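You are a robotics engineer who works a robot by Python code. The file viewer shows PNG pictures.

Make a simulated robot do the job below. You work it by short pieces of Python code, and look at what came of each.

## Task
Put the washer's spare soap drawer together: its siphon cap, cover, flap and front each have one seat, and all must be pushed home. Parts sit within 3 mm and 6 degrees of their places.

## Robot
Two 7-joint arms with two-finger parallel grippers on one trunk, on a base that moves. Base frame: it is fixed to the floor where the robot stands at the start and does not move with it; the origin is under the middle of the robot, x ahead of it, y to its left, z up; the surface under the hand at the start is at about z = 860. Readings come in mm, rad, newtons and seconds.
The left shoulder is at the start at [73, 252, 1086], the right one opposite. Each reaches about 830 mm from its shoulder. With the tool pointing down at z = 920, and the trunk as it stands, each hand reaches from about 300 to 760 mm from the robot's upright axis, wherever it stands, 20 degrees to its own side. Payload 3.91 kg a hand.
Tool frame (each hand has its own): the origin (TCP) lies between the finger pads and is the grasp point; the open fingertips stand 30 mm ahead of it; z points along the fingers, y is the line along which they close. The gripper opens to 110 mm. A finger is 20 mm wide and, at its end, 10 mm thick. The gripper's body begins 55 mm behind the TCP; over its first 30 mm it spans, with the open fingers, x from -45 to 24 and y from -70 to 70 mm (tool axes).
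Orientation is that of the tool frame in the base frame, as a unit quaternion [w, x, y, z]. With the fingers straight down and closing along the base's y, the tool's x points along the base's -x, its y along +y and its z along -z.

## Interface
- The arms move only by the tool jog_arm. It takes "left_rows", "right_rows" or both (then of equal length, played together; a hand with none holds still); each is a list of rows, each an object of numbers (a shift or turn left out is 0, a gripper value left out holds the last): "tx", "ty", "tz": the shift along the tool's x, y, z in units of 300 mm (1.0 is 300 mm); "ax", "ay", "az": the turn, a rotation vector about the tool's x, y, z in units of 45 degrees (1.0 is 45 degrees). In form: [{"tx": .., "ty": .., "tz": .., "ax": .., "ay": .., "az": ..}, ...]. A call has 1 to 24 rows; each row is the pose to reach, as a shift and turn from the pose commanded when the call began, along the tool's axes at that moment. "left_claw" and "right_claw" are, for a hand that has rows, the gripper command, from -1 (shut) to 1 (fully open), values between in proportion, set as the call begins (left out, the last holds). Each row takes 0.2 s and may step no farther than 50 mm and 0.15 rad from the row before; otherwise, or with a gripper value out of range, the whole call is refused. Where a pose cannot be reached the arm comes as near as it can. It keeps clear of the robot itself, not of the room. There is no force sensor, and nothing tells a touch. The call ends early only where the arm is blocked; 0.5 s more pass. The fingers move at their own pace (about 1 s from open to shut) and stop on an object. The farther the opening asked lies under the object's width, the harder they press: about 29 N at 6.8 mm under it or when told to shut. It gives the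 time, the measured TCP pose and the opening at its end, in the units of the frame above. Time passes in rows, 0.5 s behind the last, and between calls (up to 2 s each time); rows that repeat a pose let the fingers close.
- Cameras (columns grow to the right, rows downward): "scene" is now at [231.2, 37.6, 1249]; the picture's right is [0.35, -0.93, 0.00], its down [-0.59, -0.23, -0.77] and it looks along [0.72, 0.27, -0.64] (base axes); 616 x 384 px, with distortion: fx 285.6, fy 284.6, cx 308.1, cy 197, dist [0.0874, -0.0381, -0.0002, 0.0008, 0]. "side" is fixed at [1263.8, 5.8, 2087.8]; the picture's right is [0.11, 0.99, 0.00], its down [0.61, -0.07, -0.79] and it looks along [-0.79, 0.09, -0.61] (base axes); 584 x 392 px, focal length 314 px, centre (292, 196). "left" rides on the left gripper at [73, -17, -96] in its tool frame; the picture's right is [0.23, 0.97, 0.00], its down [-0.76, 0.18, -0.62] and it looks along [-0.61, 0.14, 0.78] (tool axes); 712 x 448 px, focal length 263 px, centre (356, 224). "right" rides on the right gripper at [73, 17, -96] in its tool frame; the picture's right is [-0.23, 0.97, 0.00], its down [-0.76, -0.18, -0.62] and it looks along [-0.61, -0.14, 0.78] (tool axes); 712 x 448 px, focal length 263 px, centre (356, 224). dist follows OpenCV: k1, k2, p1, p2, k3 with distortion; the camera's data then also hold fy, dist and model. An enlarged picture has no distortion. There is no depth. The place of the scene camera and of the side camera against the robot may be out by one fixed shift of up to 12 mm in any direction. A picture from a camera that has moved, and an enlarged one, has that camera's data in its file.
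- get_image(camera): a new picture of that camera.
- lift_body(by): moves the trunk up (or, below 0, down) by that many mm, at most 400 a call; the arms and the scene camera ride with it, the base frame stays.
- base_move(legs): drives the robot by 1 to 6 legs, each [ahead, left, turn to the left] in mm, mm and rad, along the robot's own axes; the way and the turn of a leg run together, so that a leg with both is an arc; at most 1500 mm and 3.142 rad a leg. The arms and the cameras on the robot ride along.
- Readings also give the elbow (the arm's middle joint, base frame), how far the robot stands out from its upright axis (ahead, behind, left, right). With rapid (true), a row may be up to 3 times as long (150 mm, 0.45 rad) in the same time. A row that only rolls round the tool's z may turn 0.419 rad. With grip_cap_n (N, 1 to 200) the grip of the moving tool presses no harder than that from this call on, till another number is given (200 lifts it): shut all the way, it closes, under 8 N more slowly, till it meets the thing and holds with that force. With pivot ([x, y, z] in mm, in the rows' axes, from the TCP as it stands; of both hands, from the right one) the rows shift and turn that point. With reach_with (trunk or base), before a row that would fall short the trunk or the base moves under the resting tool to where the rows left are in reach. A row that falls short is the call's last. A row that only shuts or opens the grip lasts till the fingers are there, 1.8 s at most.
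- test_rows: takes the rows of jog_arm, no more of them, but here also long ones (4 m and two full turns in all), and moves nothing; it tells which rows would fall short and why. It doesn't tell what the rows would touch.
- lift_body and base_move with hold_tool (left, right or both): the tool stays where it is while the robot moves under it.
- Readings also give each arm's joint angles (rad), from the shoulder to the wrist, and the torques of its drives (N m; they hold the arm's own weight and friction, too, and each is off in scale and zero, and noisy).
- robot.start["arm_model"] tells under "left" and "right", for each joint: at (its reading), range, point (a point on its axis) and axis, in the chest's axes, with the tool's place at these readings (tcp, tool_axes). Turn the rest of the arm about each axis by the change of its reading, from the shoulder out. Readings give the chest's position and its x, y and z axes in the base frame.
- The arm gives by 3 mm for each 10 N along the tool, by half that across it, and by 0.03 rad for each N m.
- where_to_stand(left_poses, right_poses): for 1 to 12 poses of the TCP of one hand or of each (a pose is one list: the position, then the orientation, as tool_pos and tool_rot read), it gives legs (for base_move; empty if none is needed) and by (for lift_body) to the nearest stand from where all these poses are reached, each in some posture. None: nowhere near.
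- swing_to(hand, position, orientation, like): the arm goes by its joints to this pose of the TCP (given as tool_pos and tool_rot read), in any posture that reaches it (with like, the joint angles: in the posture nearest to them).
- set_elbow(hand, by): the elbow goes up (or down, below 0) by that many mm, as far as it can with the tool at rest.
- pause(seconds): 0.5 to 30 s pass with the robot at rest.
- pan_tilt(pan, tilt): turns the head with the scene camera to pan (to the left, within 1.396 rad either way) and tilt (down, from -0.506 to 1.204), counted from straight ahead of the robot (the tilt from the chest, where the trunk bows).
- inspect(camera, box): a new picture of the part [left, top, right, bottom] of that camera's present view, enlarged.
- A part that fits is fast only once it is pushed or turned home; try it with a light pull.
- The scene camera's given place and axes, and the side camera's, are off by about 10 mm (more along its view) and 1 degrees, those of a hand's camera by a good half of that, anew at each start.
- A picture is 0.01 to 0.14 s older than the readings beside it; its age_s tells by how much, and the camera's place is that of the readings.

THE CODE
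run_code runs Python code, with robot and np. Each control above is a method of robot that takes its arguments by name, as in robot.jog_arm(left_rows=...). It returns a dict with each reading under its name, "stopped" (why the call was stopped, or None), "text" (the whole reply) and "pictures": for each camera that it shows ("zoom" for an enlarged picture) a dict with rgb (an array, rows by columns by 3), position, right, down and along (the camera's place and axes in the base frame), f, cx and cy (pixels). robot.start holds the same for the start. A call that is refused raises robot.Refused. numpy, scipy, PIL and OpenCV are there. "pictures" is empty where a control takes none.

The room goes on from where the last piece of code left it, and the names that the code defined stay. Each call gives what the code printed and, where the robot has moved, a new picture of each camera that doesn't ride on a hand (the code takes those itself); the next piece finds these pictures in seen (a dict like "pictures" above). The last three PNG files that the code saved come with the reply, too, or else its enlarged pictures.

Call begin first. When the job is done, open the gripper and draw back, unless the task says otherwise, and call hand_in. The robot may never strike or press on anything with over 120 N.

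Request:
begin()

```text
The code runs in /workdir/runs/start0.
time_s: 0.0
left_tool_pos: [346.9, 311.0, 1180.8]
left_tool_rot: [0.002, 0.0, 1.0, 0.0]
left_grip_width: 110.3
left_joint angles: [0.415, 2.208, 0.745, 1.99, 2.396, -1.744, 0.784]
left_joint torques: [7.01, 8.02, 6.26, -4.52, -0.06, -0.06, -0.04]
left_elbow: [121.1, 507.1, 1298.1]
right_tool_pos: [431.3, 10.3, 1155.2]
right_tool_rot: [0.0, 0.001, 1.0, 0.001]
right_grip_width: 109.6
right_joint angles: [2.438, 0.11, -1.176, 1.475, 1.89, -2.011, 1.504]
right_joint torques: [15.69, 2.87, 7.33, -1.33, -0.03, 0.14, -0.02]
right_elbow: [384.5, -261.8, 1207.9]
trunk travel left (down, up): [-350.0, 164.0]
robot x, y, heading: [-2.9, 1.0, -0.0]
stands out: [483.0, 306.0, 588.0, 331.0]
chest position: [55.4, -1.2, 1097.0]
chest axes: [[0.8595, 0.0, -0.5112], [0.0, 1.0, 0.0], [0.5112, 0.0, 0.8595]]
head pan, tilt: [0.363, 0.689]
at 0 s; pictures: scene, side
```

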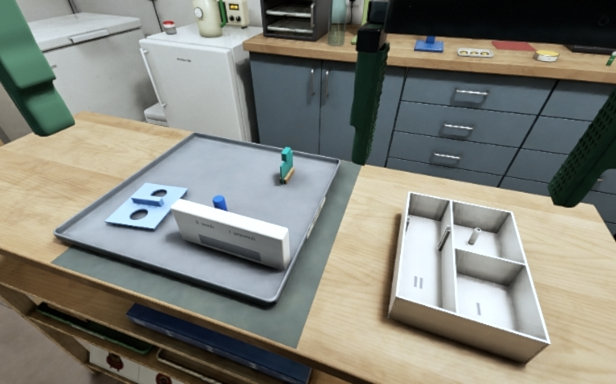

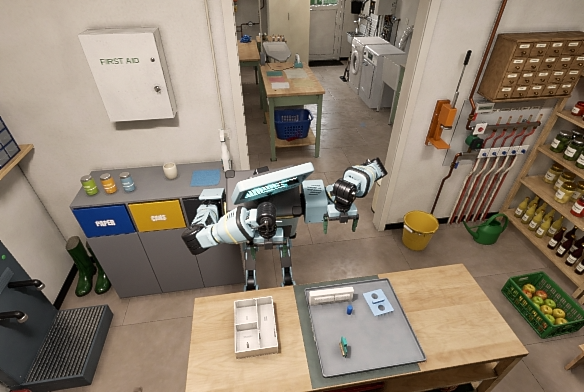

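```python
import numpy as np, cv2, json
from PIL import Image
print(robot.start.keys())
print(robot.start['arm_model'])
for k,v in robot.start['pictures'].items(): print(k,{a:b for a,b in v.items() if a!='rgb'})
def save(p,name): Image.fromarray(p['rgb']).save(name)
r=robot.inspect(camera='scene',box=[370,170,570,380]); z1=r['pictures']['zoom']; print(z1['rgb'].shape,{a:b for a,b in z1.items() if a!='rgb'}); save(z1,'a.png')
r=robot.inspect(camera='scene',box=[90,130,330,290]); z2=r['pictures']['zoom']; save(z2,'b.png')
r=robot.inspect(camera='side',box=[220,270,430,390]); z3=r['pictures']['zoom']; save(z3,'c.png')
```

```text
dict_keys(['stopped', 'text', 'time_s', 'left_tool_pos', 'left_tool_rot', 'left_grip_width', 'left_joint angles', 'left_joint torques', 'left_elbow', 'right_tool_pos', 'right_tool_rot', 'right_grip_width', 'right_joint angles', 'right_joint torques', 'right_elbow', 'trunk travel left (down, up)', 'robot x, y, heading', 'stands out', 'chest position', 'chest axes', 'head pan, tilt', 'pictures', 'arm_model'])
{'left': {'at': [0.41626, 2.20819, 0.74438, 1.98985, 2.39599, -1.74306, 0.78418], 'range': [[-1.15192, 2.96706], [-0.40143, 2.56563], [-2.56563, 2.56563], [0.03491, 2.51327], [-2.86234, 2.86234], [-2.00713, 2.00713], [-3.00197, 3.00197]], 'point': [[20.0, 182.0, 0.0], [20.0, 252.0, 0.0], [-4.0, 332.2, 54.3], [-46.5, 507.3, 205.0], [2.7, 456.1, 279.3], [109.5, 310.8, 384.8], [137.7, 310.8, 337.5]], 'axis': [[0.0, -1.0, 0.0], [0.9146, 0.0, 0.4043], [0.2406, -0.8036, -0.5443], [0.8587, 0.4377, -0.2666], [-0.5113, 0.6954, -0.505], [-0.6067, -0.7082, -0.361], [-0.512, 0.0008, 0.859]], 'slides': [False, False, False, False, False, False, False], 'tcp': [206.8, 310.7, 221.6], 'tool_axes': [[-0.859, -0.0004, -0.512], [0.0, 1.0, -0.0009], [0.512, -0.0008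, -0.859]]}, 'right': {'at': [2.4391, 0.10943, -1.17705, 1.47533, 1.89037, -2.00992, 1.50447], 'range': [[-1.15192, 2.96706], [-0.40143, 2.56563], [-2.56563, 2.56563], [0.03491, 2.51327], [-2.86234, 2.86234], [-2.00713, 2.00713], [-3.00197, 3.00197]], 'point': [[20.0, -182.0, 0.0], [20.0, -252.0, 0.0], [84.1, -262.9, 75.7], [226.9, -260.8, 262.2], [230.5, -177.9, 322.9], [196.0, 10.8, 405.5], [224.1, 10.8, 358.3]], 'axis': [[0.0, -1.0, 0.0], [0.7632, 0.0, -0.6462], [0.6423, -0.1093, 0.7586], [-0.7319, -0.3814, 0.5647], [-0.1653, 0.9033, 0.3958], [0.8575, -0.0666, 0.5101], [0.5112, -0.0006, -0.8594]], 'slides': [False, False, False, False, False, False, False], 'tcp': [293.1, 10.7, 242.2], 'tool_axes': [[-0.8594, 0.0004, -0.5112], [0.0006, 1.0, -0.0003], [0.5112, -0.0006, -0.8594]]}}
scene {'position': array([ 231.2,   37.6, 1249. ]), 'right': array([ 0.3548, -0.9349,  0.    ]), 'down': array([-0.5949, -0.2257, -0.7715]), 'along': array([ 0.7213,  0.2737, -0.6362]), 'f': 285.6, 'cx': 308.1, 'cy': 197.0, 'fy': 284.6, 'dist': array([ 0.0874, -0.0381, -0.0002,  0.0008,  0.    ]), 'model': 'radial', 'age_s': 0.036}
right {'position': array([ 359.4,   29.8, 1250.5]), 'right': array([2.281e-01, 9.737e-01, 9.000e-04]), 'down': array([ 0.7608, -0.1788,  0.6239]), 'along': array([ 0.6076, -0.1417, -0.7815]), 'f': 263.2, 'cx': 356.0, 'cy': 224.0, 'age_s': 0.035}
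left {'position': array([ 275.7,  294.8, 1277.3]), 'right': array([-0.2274,  0.9738, -0.0013]), 'down': array([0.7611, 0.1786, 0.6236]), 'along': array([ 0.6075,  0.1409, -0.7818]), 'f': 263.2, 'cx': 356.0, 'cy': 224.0, 'age_s': 0.039}
side {'position': array([1263.8,    5.8, 2087.8]), 'right': array([0.1087, 0.9941, 0.    ]), 'down': array([ 0.6094, -0.0667, -0.7901]), 'along': array([-0.7854,  0.0859, -0.613 ]), 'f': 314.4, 'cx': 292.0, 'cy': 196.0, 'age_s': 0.03}
(385, 616, 3) {'position': array([ 231.2,   37.6, 1249. ]), 'right': array([ 0.3548, -0.9349,  0.    ]), 'down': array([-0.5949, -0.2257, -0.7715]), 'along': array([ 0.7213,  0.2737, -0.6362]), 'f': 536.0, 'cx': 37.0, 'cy': 50.5, 'age_s': 0.036}
at 0 s; pictures: a.png, b.png, c.png
```

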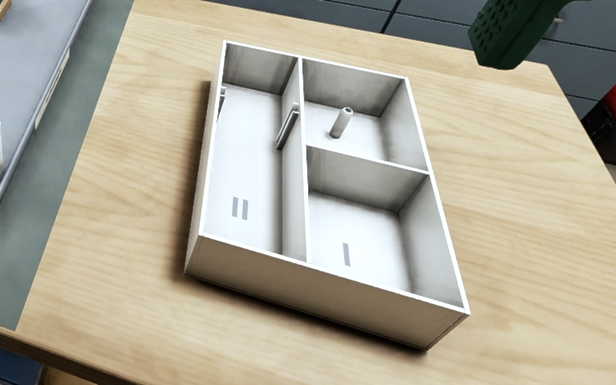

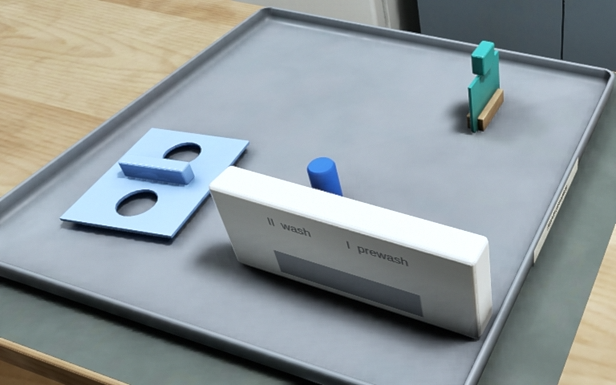

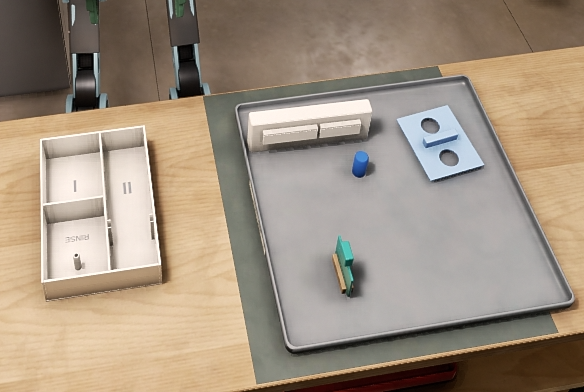

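```python
pl=robot.get_image(camera='left')['pictures']['left']; save(pl,'a.png')
pr=robot.get_image(camera='right')['pictures']['right']; save(pr,'b.png')
r=robot.inspect(camera='side',box=[300,280,400,330]); z3=r['pictures']['zoom']; save(z3,'c.png')
```

```text
at 0 s; pictures: a.png, b.png, c.png
```

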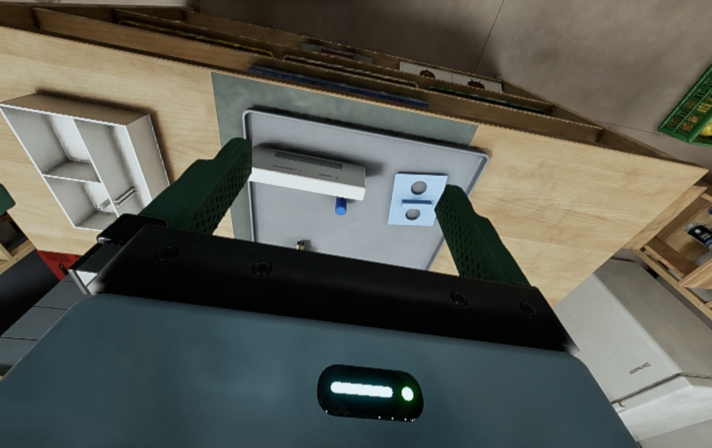

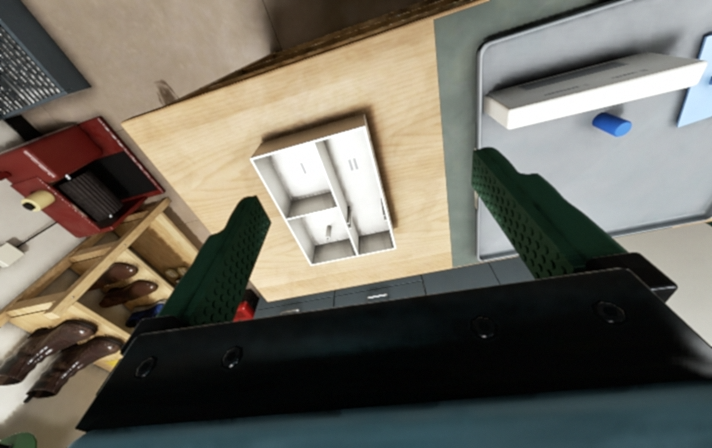

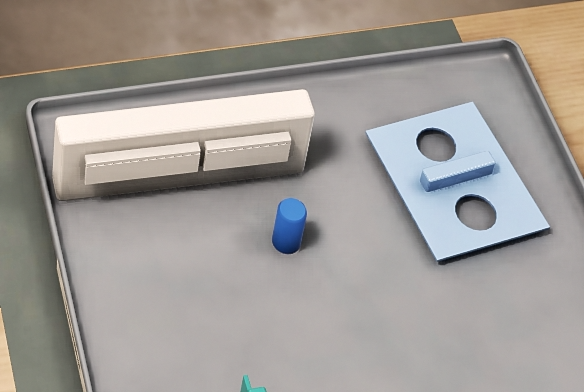

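```python
def zoom(cam,box,name=None):
    p=robot.inspect(camera=cam,box=[int(b) for b in box])['pictures']['zoom']
    if name: save(p,name)
    return p
za=zoom('right',[240,100,420,280],'a.png')
zb=zoom('side',[225,292,295,362],'b.png')
zc=zoom('scene',[395,185,535,285],'c.png')
```

```text
at 0 s; pictures: a.png, b.png, c.png
```

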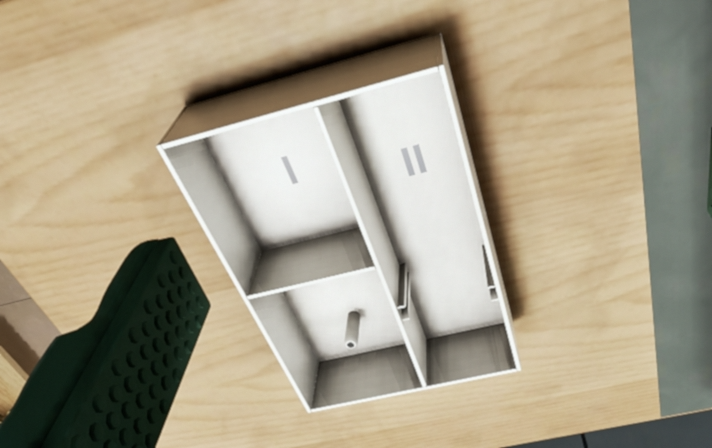

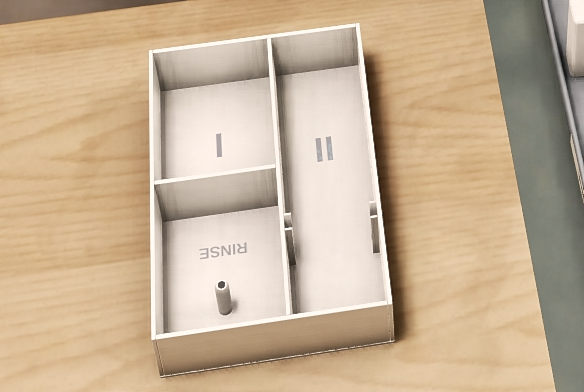

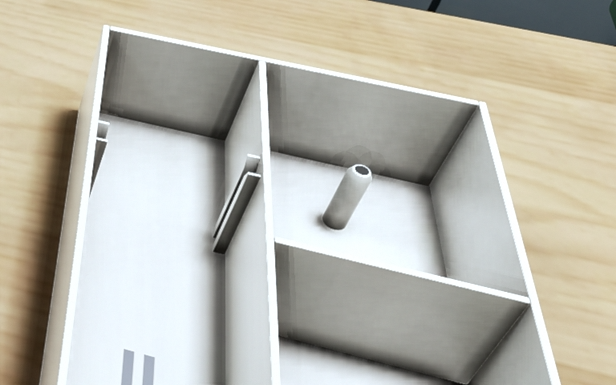

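```python
zd=zoom('scene',[250,140,350,245],'a.png')
ze=zoom('left',[370,160,470,235],'b.png')
zf=zoom('side',[320,325,375,370],'c.png')
```

```text
at 0 s; pictures: a.png, b.png, c.png
```

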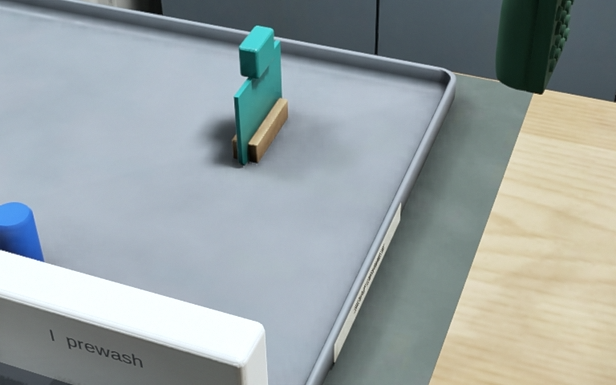

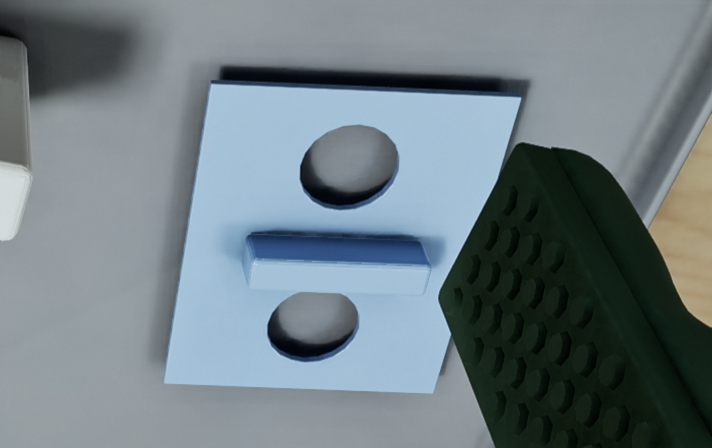

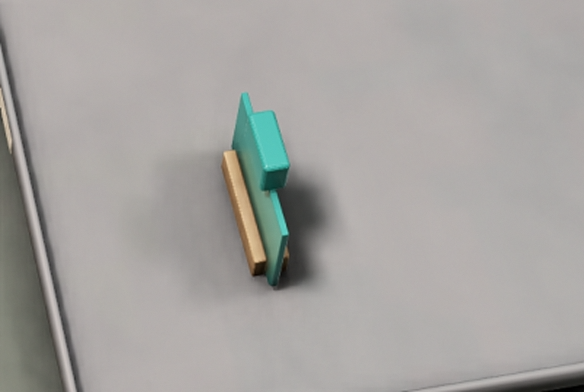

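```python
from scipy.spatial.transform import Rotation as Rot
np.set_printoptions(precision=2,suppress=True,linewidth=150)
def ray(p,u,v):
    if 'dist' in p:
        K=np.array([[p['f'],0,p['cx']],[0,p['fy'],p['cy']],[0,0,1.]])
        x,y=cv2.undistortPoints(np.array([[[u,v]]],float),K,np.array(p['dist']))[0,0]
    else:
        x,y=(u-p['cx'])/p['f'],(v-p['cy'])/p['f']
    d=p['along']+x*p['right']+y*p['down']
    return np.array(p['position'],float),d/np.linalg.norm(d)
def onz(p,u,v,z):
    o,d=ray(p,u,v); return o+d*(z-o[2])/d[2]
def tri(obs):
    A=np.zeros((3,3));b=np.zeros(3)
    rs=[ray(*o) for o in obs]
    for o,d in rs:
        M=np.eye(3)-np.outer(d,d);A+=M;b+=M@o
    X=np.linalg.solve(A,b)
    return X,np.array([np.linalg.norm(np.cross(X-o,d)) for o,d in rs])
def proj(p,X):
    X=np.atleast_2d(X)-p['position']
    z=X@p['along']
    return np.stack([p['cx']+p['f']*(X@p['right'])/z,p['cy']+p['f']*(X@p['down'])/z],1)
print('drawer top corners')
print(tri([(za,158,146),(zb,149,51),(z1,470,314)]))
print(tri([(za,444,66),(zb,359,24),(z1,199,234)]))
print(tri([(za,520,370),(zb,391,302),(z1,224,41)]))
print(tri([(za,308,412),(zb,152,339),(z1,408,77)]))
print('tube',tri([(za,351,344),(zb,222,285),(z1,347,110)]))
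print('cap top',tri([(pl,341,210),(pr,622,128),(z2,321,165),(z3,292,208)]))
print('flap top',tri([(zd,257,38),(zf,269,140)]))
print('cover',tri([(ze,211,84),(z3,366,130)]),tri([(ze,521,97),(z3,473,102)]),tri([(ze,165,383),(z3,438,261)]),tri([(ze,434,393),(z3,551,229)]))
print('front',tri([(z3,56,117),(z2,490,238)]),tri([(z3,310,89),(z2,210,185)]))
```

```text
drawer top corners
(array([ 467.47, -149.11,  921.5 ]), array([10.14,  3.63,  6.98]))
(array([461.55,  10.19, 924.58]), array([8.26, 3.06, 5.74]))
(array([677.41,  17.82, 926.16]), array([7.29, 1.69, 5.64]))
(array([ 684.93, -140.14,  924.57]), array([9.36, 1.67, 7.76]))
tube (array([643.81, -95.64, 905.73]), array([8.61, 2.22, 6.51]))
cap top (array([541.37, 328.62, 916.5 ]), array([7.23, 3.31, 3.91, 0.27]))
flap top (array([697.71, 264.03, 948.18]), array([0.9, 0.9]))
cover (array([463.13, 407.93, 884.58]), array([2.25, 2.25])) (array([447.79, 496.09, 883.39]), array([3.96, 3.96])) (array([572.09, 429.74, 878.84]), array([2.53, 2.53])) (array([556.76, 518.55, 878.17]), array([3.99, 3.99]))
front (array([481.25, 163.33, 963.32]), array([2.35, 2.35])) (array([469.93, 355.72, 952.4 ]), array([0.94, 0.94]))
at 0 s; pictures: none, as the robot has not moved
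```

```python
import time, pickle
last=dict(robot.start)
def upd(r):
    global last
    for k,v in r.items():
        if k!='pictures': last[k]=v
    return r
def q2R(q): return Rot.from_quat([q[1],q[2],q[3],q[0]]).as_matrix()
def R2q(R):
    q=Rot.from_matrix(R).as_quat(); return [float(q[3]),float(q[0]),float(q[1]),float(q[2])]
def pose(h): return np.array(last[h+'_tool_pos'],float),q2R(last[h+'_tool_rot'])
RD=np.diag([-1.,1,-1])
def Rz(d): return Rot.from_euler('z',d,degrees=True).as_matrix()
def Ry(d): return Rot.from_euler('y',d,degrees=True).as_matrix()
def Rx(d): return Rot.from_euler('x',d,degrees=True).as_matrix()
def down(yaw=0,pitch=0,roll=0): return Rz(yaw)@RD@Ry(pitch)@Rx(roll)
def mkrows(dp,rv,step=30,rstep=0.12,hold=0):
    n=max(1,int(np.ceil(np.linalg.norm(dp)/step)),int(np.ceil(np.linalg.norm(rv)/rstep)))
    rows=[]
    for i in list(range(1,n+1))+[n]*hold:
        a=dp*i/n/300; b=rv*i/n/(np.pi/4)
        rows.append(dict(tx=float(a[0]),ty=float(a[1]),tz=float(a[2]),ax=float(b[0]),ay=float(b[1]),az=float(b[2])))
    return rows
def delta(h,p,R):
    p0,R0=pose(h)
    if R is None: R=R0
    if p is None: p=p0
    return R0.T@(np.array(p,float)-p0),Rot.from_matrix(R0.T@R).as_rotvec()
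def jog(h,rows,claw=None,**kw):
    a={h+'_rows':rows}
    if claw is not None: a[h+'_claw']=float(claw)
    r=upd(robot.jog_arm(**a,**kw))
    if r['stopped']: print('STOPPED',r['stopped'])
    return r
def move(h,p=None,R=None,step=30,rstep=0.12,claw=None,hold=0,**kw):
    for it in range(4):
        dp,rv=delta(h,p,R)
        rows=mkrows(dp,rv,step,rstep,hold)
        r=jog(h,rows[:24],claw,**kw)
        if len(rows)<=24 or r['stopped']: break
    return r
def rel(h,d,step=10,hold=0,claw=None,**kw):
    p0,R0=pose(h)
    return jog(h,mkrows(R0.T@np.array(d,float),np.zeros(3),step,0.1,hold),claw,**kw)
def test(h,p,R):
    dp,rv=delta(h,p,R)
    return robot.test_rows(**{h+'_rows':mkrows(dp,rv,45,0.14)[:24]})['text']
def st(h):
    p,R=pose(h); e=Rot.from_matrix(R@RD.T).as_euler('ZYX',degrees=True)
    print(h,p,'ypr',e,'w',last[h+'_grip_width'],'q',np.array(last[h+'_joint angles']),'t',last['time_s'])
shots=[]
def shot(h,name=None,box=None):
    r=robot.get_image(camera=h) if box is None else robot.inspect(camera=h,box=[int(b) for b in box])
    upd(r)
    p=r['pictures'][h if box is None else 'zoom']; p['hand']=h
    p['tp'],p['tR']=pose(h)
    shots.append(p); p['id']=len(shots)-1
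    if name: save(p,name)
    return p
print(test('right',[520,-60,1040],down()))
r=move('right',[520,-60,1060],down()); print(r['text']); st('right')
r=robot.get_image(camera='right'); print(r.keys(), r['text'])
s=shot('right','a.png'); print({a:b for a,b in s.items() if a!='rgb'})
print(repr(last['right_tool_rot']),repr(last['right_tool_pos']), s['right'].tolist())
```

```text
every row is in reach
time_s: 1.5
left_tool_pos: [346.9, 311.0, 1180.9]
left_tool_rot: [0.002, 0.0, 1.0, -0.001]
left_grip_width: 110.3
left_joint angles: [0.415, 2.208, 0.744, 1.991, 2.396, -1.742, 0.784]
left_joint torques: [7.27, 8.6, 6.1, -4.71, -0.08, -0.06, -0.03]
left_elbow: [121.1, 507.1, 1298.1]
right_tool_pos: [520.1, -61.2, 1059.0]
right_tool_rot: [-0.001, 0.001, 1.0, 0.001]
right_grip_width: 109.6
right_joint angles: [2.416, 0.323, -1.515, 1.48, 1.854, -1.747, 1.19]
right_joint torques: [17.01, 1.43, 6.94, -1.52, -0.02, 0.12, -0.05]
right_elbow: [383.7, -331.2, 1186.6]
right joints allow a turn about the tool's z of: [2.094, -4.189]
trunk travel left (down, up): [-350.0, 164.0]
robot x, y, heading: [-2.9, 1.0, -0.0]
stands out: [569.0, 306.0, 588.0, 395.0]
chest position: [55.4, -1.2, 1097.3]
chest axes: [[0.8597, 0.0, -0.5109], [0.0, 1.0, 0.0], [0.5109, 0.0, 0.8597]]
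head pan, tilt: [0.363, 0.689]
right [ 520.1  -61.2 1059. ] ypr [-0.11  0.11  0.11] w 109.6 q [ 2.42  0.32 -1.51  1.48  1.85 -1.75  1.19] t 1.5
dict_keys(['stopped', 'text', 'taken', 'pictures']) taken
{'position': array([ 448.5,  -41.6, 1155.1]), 'right': array([0.23, 0.97, 0.  ]), 'down': array([ 0.76, -0.18,  0.62]), 'along': array([ 0.6 , -0.14, -0.78]), 'f': 263.2, 'cx': 356.0, 'cy': 224.0, 'age_s': 0.033, 'hand': 'right', 'tp': array([ 520.1,  -61.2, 1059. ]), 'tR': array([[-1.,  0., -0.],
       [ 0.,  1.,  0.],
       [ 0.,  0., -1.]]), 'id': 0}
[-0.001, 0.001, 1.0, 0.001] [520.1, -61.2, 1059.0] [0.2284, 0.9736, 0.0003]
at 2 s; pictures: scene, side, a.png
```

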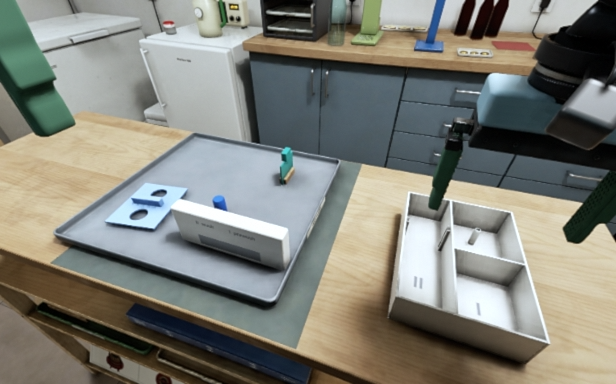

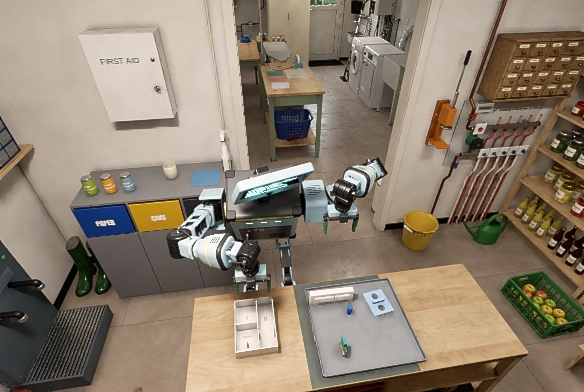

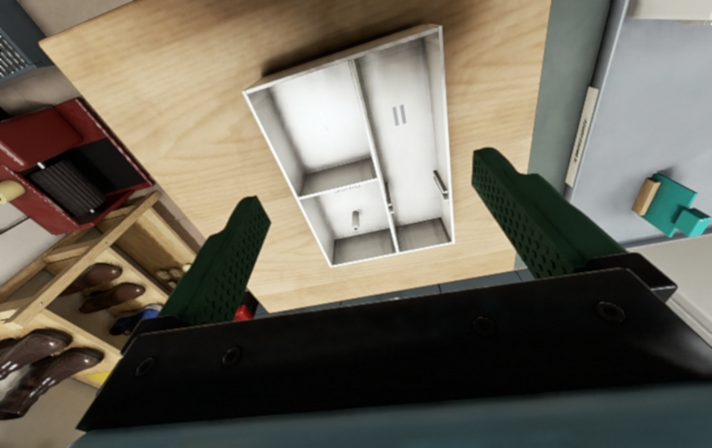

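```python
s=shot('right','a.png',[550,80,630,200])
s=shot('right','b.png',[620,160,712,250])
P=[([620,-60,1040],down(0)),([640,-60,1030],down(0,-20)),([600,-120,1040],down(35)),([600,-10,1040],down(-35)),([560,-70,1000],down(0,10))]
for p,R in P: print(test('right',p,R))
```

```text
every row is in reach
every row is in reach
every row is in reach
every row is in reach
every row is in reach
at 2 s; pictures: scene, side, a.png, b.png
```

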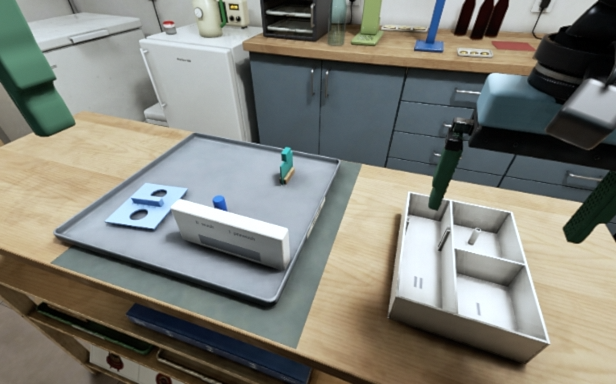

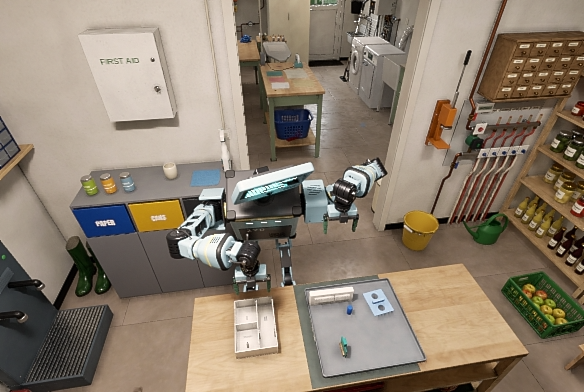

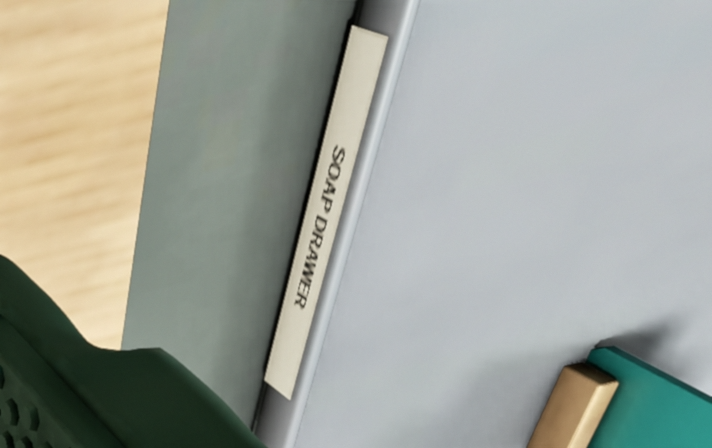

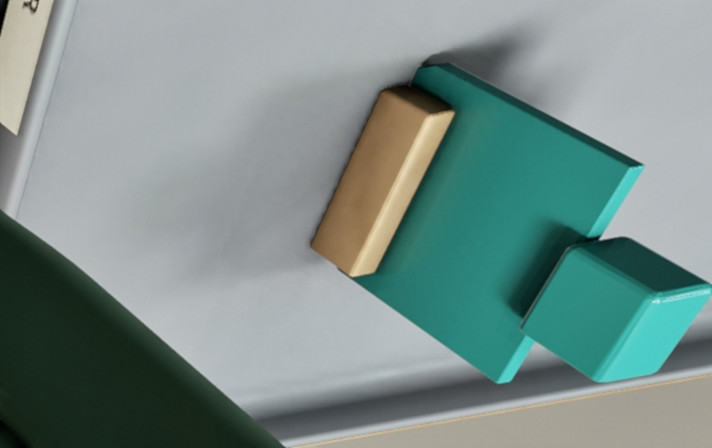

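```python
def zbox(h,pts,margin=10):
    p=robot.get_image(camera=h)['pictures'][h]
    uv=proj(p,np.array(pts,float))
    lo=uv.min(0)-margin; hi=uv.max(0)+margin
    H,W=p['rgb'].shape[:2]
    return [max(0,lo[0]),max(0,lo[1]),min(W,hi[0]),min(H,hi[1])]
def sheet(ps,name,cols=2):
    ims=[p['rgb'] if isinstance(p,dict) else p for p in ps]
    H=max(i.shape[0] for i in ims);W=max(i.shape[1] for i in ims)
    rows=(len(ims)+cols-1)//cols
    S=np.zeros((H*rows,W*cols,3),np.uint8)
    for k,i in enumerate(ims):
        S[(k//cols)*H:(k//cols)*H+i.shape[0],(k%cols)*W:(k%cols)*W+i.shape[1]]=i
    Image.fromarray(S).save(name)
DR=np.array([[465,-149,925],[461,12,925],[680,18,925],[685,-142,925]],float)
P=[([620,-60,1030],down(0)),([650,-60,1020],down(0,25)),([620,-30,1030],down(40,15)),([620,-100,1030],down(-40,15)),([580,-70,1000],down(0,10)),([590,-120,1020],down(-70,5))]
cal={'right':[],'left':[]}
full=[];zs=[]
for p,R in P:
    t=test('right',p,R)
    if 'every row' not in t: print(p,t); continue
    move('right',p,R,hold=2); st('right')
    a=shot('right'); b=shot('right',None,zbox('right',DR,15)); full.append(a); zs.append(b)
cal['right']=[(a['id'],b['id']) for a,b in zip(full,zs)]
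print(cal)
sheet(zs,'a.png')
```

```text
right [ 620.3  -58.1 1030.7] ypr [-0.11  0.11  0.11] w 109.6 q [ 2.35  0.13 -1.57  0.95  1.75 -1.74  0.84] t 2.9
[650, -60, 1020] right hand would fall short: row 3, 4 (row 3: the arm is stretched; short by 9.0 mm and 0.122 rad; no clear posture reaches the last pose from here; it does with the base 200.0 mm ahead and 0.0 to the left; with reach_with the robot looks for a place from which the rows are in reach)
[620, -30, 1030] right hand would fall short: row 6 (row 6: the arm would meet the robot's body; short by 5.0 mm and 0.14 rad; no clear posture reaches the last pose from here; it does with the base 100.0 mm ahead and 0.0 to the left; it does with the tool turned by [0.332, -0.401, 0.0] rad about the base axes; with reach_with the robot looks for a place from which the rows are in reach)
right [ 619.1  -99.9 1030.3] ypr [-39.63  14.72  -0.17] w 109.6 q [ 2.32  0.19 -1.54  0.82  1.93 -1.82  1.39] t 4.8
right [582.2 -70.8 999.5] ypr [-0.23  9.76 -0.02] w 109.6 q [ 2.3   0.2  -1.57  1.08  1.85 -1.8   0.92] t 6.6
right [ 589.6 -119.4 1022.4] ypr [-69.88   5.11  -0.49] w 109.6 q [ 2.39  0.4  -1.62  1.27  1.88 -1.66  2.12] t 9.2
{'right': [(3, 4), (5, 6), (7, 8), (9, 10)], 'left': []}
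at 9 s; pictures: scene, side, a.png
```

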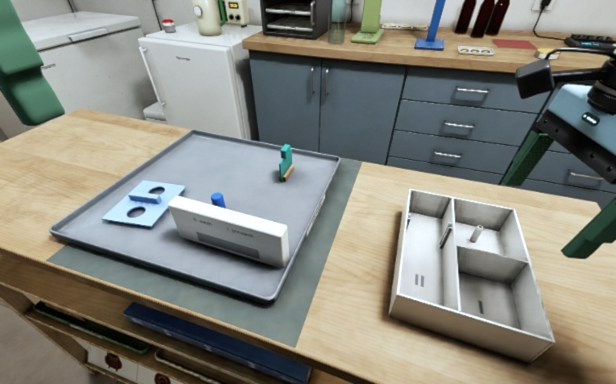

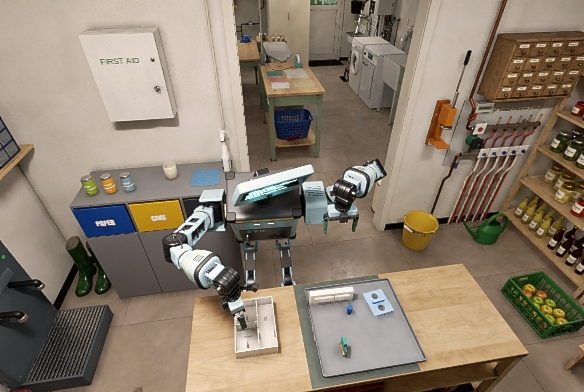

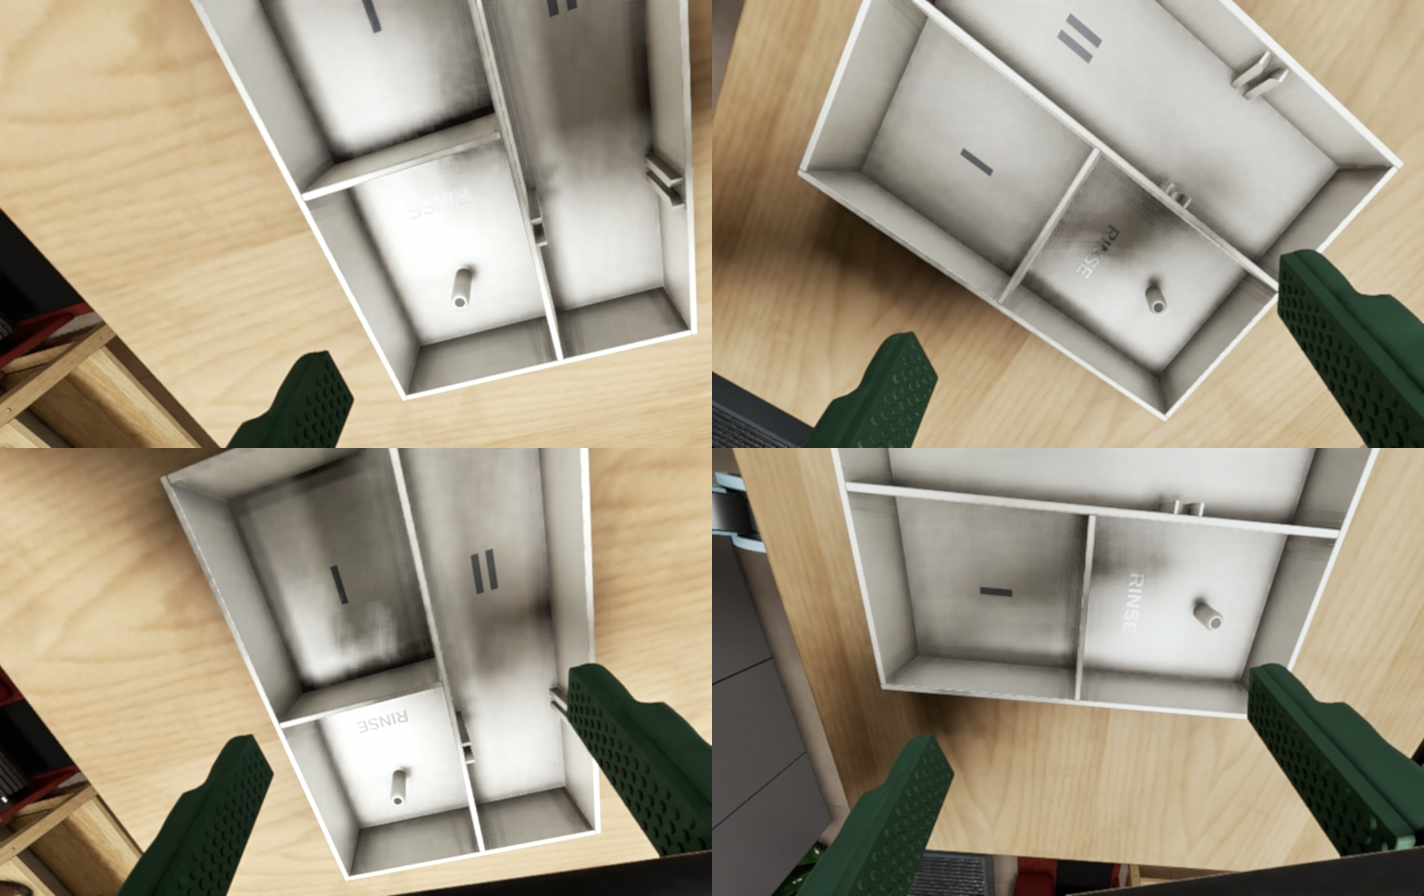

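```python
r=upd(robot.pan_tilt(pan=0.0,tilt=1.204))
p=robot.get_image(camera='scene')['pictures']['scene']; save(p,'a.png'); sdown=p
print({a:b for a,b in p.items() if a!='rgb'})
print(last['chest position'],last['chest axes'],last['trunk travel left (down, up)'])
save(full[-1],'b.png')
```

```text
{'position': array([ 199.8,    0.1, 1196.1]), 'right': array([ 0., -1.,  0.]), 'down': array([-0.93, -0.  , -0.36]), 'along': array([ 0.36,  0.  , -0.93]), 'f': 285.6, 'cx': 308.1, 'cy': 197.0, 'fy': 284.6, 'dist': array([ 0.09, -0.04, -0.  ,  0.  ,  0.  ]), 'model': 'radial', 'age_s': 0.038}
[57.1, -0.3, 1089.8] [[0.855, 0.0, -0.5186], [0.0, 1.0, 0.0], [0.5186, 0.0, 0.855]] [-345.0, 169.0]
at 11 s; pictures: scene, side, a.png, b.png
```

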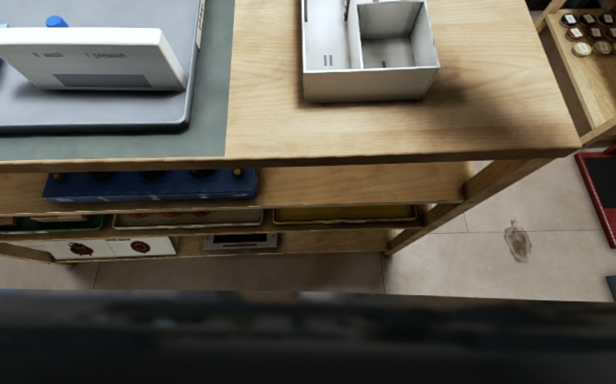

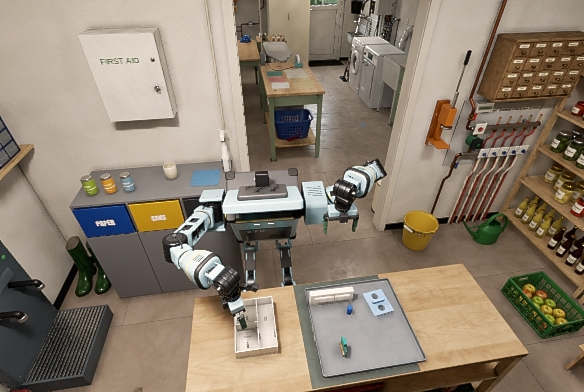

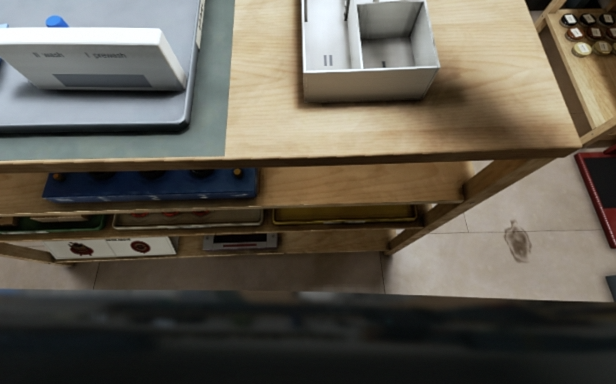

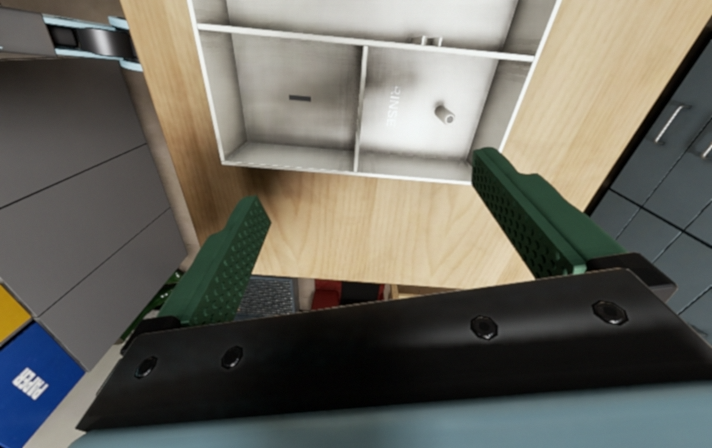

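```python
for uv in [(100,159),(300,156),(560,148)]: print(onz(sdown,*uv,860))
print('floor seen to',onz(sdown,300,290,0),'leg foot',onz(sdown,392,252,0))
zs_=zoom('side',[200,200,330,300],'a.png')
print(robot.where_to_stand(left_poses=[[644,-96,960]+R2q(down(0)),[697,264,960]+R2q(down(0)),[510,463,900]+R2q(down(0)),[460,-70,950]+R2q(down(0))])['text'])
```

```text
[382.63 268.16 860.  ]
[389.4   11.23 860.  ]
[ 399.05 -324.49  860.  ]
floor seen to [268.63  32.37   0.  ] leg foot [ 420.29 -346.71    0.  ]
legs: [[75.0, -75.0, 0.0], [0.0, 0.0, -0.262]]
by: 0.0
at 11 s; pictures: scene, side, a.png
```

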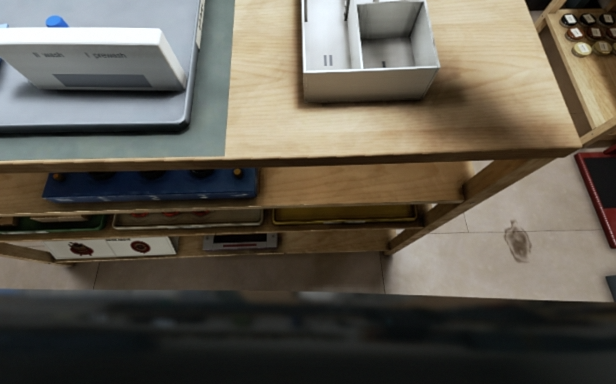

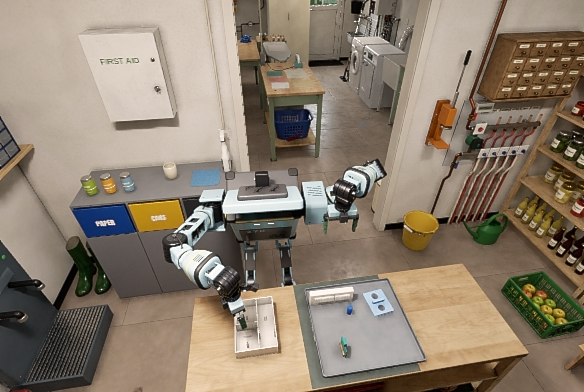

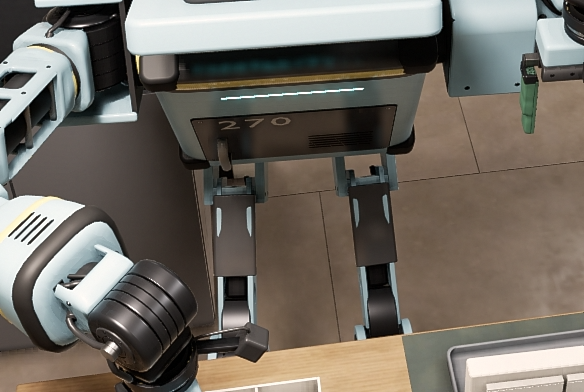

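```python
print('knee',tri([(zs_,238,322),(full[-1],125,45)]))
move('right',[480,-200,1100],down(0)); st('right')
r=upd(robot.base_move(legs=[[80,-50,0]])); print(r['text'])
r=upd(robot.pan_tilt(pan=0.1,tilt=0.8))
```

```text
knee (array([-149.69, -132.3 ,  196.64]), array([22.66, 22.66]))
right [ 479.6 -199.7 1097.7] ypr [-0.34 -0.11  0.34] w 109.6 q [ 2.53  0.72 -1.5   1.75  1.95 -1.84  1.1 ] t 13.3
time_s: 14.8
left_tool_pos: [428.1, 260.0, 1180.7]
left_tool_rot: [0.001, 0.001, 1.0, 0.0]
left_grip_width: 110.3
left_joint angles: [0.421, 2.21, 0.75, 1.983, 2.4, -1.751, 0.784]
left_joint torques: [6.91, 8.31, 6.22, -4.81, -0.06, -0.11, -0.03]
left_elbow: [203.1, 458.3, 1293.0]
right_tool_pos: [558.1, -252.0, 1097.1]
right_tool_rot: [0.001, 0.005, 1.0, 0.002]
right_grip_width: 109.6
right_joint angles: [2.529, 0.721, -1.504, 1.754, 1.953, -1.836, 1.103]
right_joint torques: [14.39, -1.21, 7.38, -2.02, 0.05, 0.07, 0.0]
right_elbow: [398.6, -498.0, 1196.2]
trunk travel left (down, up): [-347.0, 167.0]
robot x, y, heading: [81.6, -49.3, 0.001]
stands out: [529.0, 306.0, 587.0, 518.0]
chest position: [136.7, -49.8, 1092.5]
chest axes: [[0.8572, -0.0013, -0.5149], [0.0018, 1.0, 0.0006], [0.5149, -0.0014, 0.8572]]
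head pan, tilt: [0.002, 1.201]
at 16 s; pictures: scene, side
```

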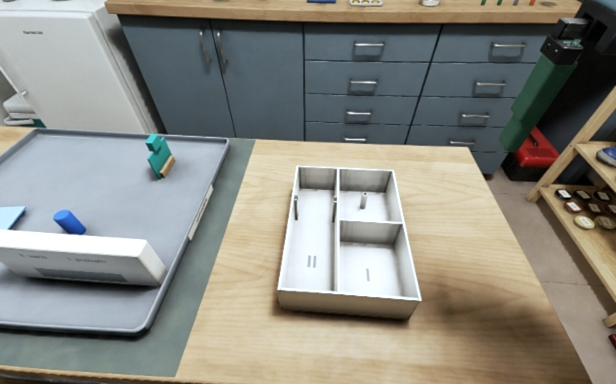

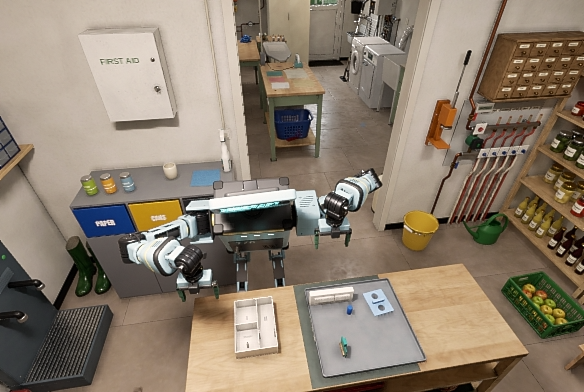

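```python
cmd={h:pose(h) for h in ('left','right')}
def delta(h,p,R):
    p0,R0=cmd[h]
    if R is None: R=R0
    if p is None: p=p0
    return R0.T@(np.array(p,float)-p0),Rot.from_matrix(R0.T@R).as_rotvec()
def jog(h,rows,claw=None,**kw):
    a={h+'_rows':rows}
    if claw is not None: a[h+'_claw']=float(claw)
    r=upd(robot.jog_arm(**a,**kw))
    p0,R0=cmd[h]; w=rows[-1]
    cmd[h]=(p0+R0@np.array([w['tx'],w['ty'],w['tz']])*300,R0@Rot.from_rotvec(np.array([w['ax'],w['ay'],w['az']])*np.pi/4).as_matrix())
    if r['stopped']:
        print('STOPPED',r['stopped']); cmd[h]=pose(h)
    return r
def rel(h,d,step=10,hold=0,claw=None,**kw):
    p0,R0=cmd[h]
    return jog(h,mkrows(R0.T@np.array(d,float),np.zeros(3),step,0.1,hold),claw,**kw)
def st(h):
    p,R=pose(h); e=Rot.from_matrix(R@RD.T).as_euler('ZYX',degrees=True)
    print(h,p,'ypr',e,'| meas-cmd',p-cmd[h][0],Rot.from_matrix(R@cmd[h][1].T).as_rotvec(degrees=True),'w',last[h+'_grip_width'],'q',np.array(last[h+'_joint angles']),'t',last['time_s'])
def tour(h,P,pts,margin=15):
    out=[]
    for p,R in P:
        t=test(h,p,R)
        if 'every row' not in t: print(p,t[:200]); continue
        move(h,p,R,hold=3); st(h)
        a=shot(h); b=shot(h,None,zbox(h,pts,margin)); out.append((a,b))
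    return out
P=[([560,-120,1060],down(-20,0)),([540,-120,1050],down(-75,0)),([560,-40,1060],down(-90,10)),([560,-70,1050],down(0,20)),([520,-70,1020],down(0,0)),([570,-70,1050],down(35,10)),([560,-90,1050],down(70,0))]
RT=tour('right',P,DR)
sheet([b for a,b in RT],'a.png',3)
```

```text
right [ 559.3 -120.6 1058.3] ypr [-19.92   0.13   0.09] | meas-cmd [-0.7 -0.6 -1.7] [0.13 0.09 0.08] w 109.6 q [ 2.48  0.4  -1.56  1.66  1.93 -1.69  1.63] t 17.8
right [ 539.9 -121.1 1048.5] ypr [-74.89  -0.02   0.16] | meas-cmd [-0.1 -1.1 -1.5] [ 0.02 -0.16  0.11] w 109.6 q [ 2.59  0.42 -1.68  1.76  2.01 -1.58  2.62] t 20.1
right [ 557.8  -40.  1060.1] ypr [-89.99  10.15   0.08] | meas-cmd [-2.2  0.   0.1] [ 0.15 -0.08 -0.01] w 109.6 q [ 2.56  0.27 -1.65  1.58  2.05 -1.44  2.87] t 21.6
right [ 559.5  -71.3 1049.3] ypr [ 0.24 20.04  0.04] | meas-cmd [-0.5 -1.3 -0.7] [0.04 0.04 0.23] w 109.6 q [ 2.41  0.19 -1.56  1.31  2.17 -1.84  1.2 ] t 25.0
right [ 518.2  -71.4 1019. ] ypr [0.23 0.11 0.11] | meas-cmd [-1.8 -1.4 -1. ] [0.11 0.11 0.23] w 109.6 q [ 2.47  0.3  -1.6   1.77  1.92 -1.57  1.46] t 26.4
right [ 569.3  -69.8 1050.1] ypr [34.97 10.02  0.27] | meas-cmd [-0.7  0.2  0.1] [ 0.2   0.17 -0.08] w 109.6 q [ 2.45  0.17 -1.57  1.38  2.   -1.83  0.63] t 28.3
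right [ 559.4  -90.5 1049. ] ypr [70.05 -0.07  0.09] | meas-cmd [-0.6 -0.5 -1. ] [0.09 0.07 0.05] w 109.6 q [ 2.4   0.32 -1.47  1.62  1.86 -1.74  0.12] t 30.2
at 30 s; pictures: scene, side
```

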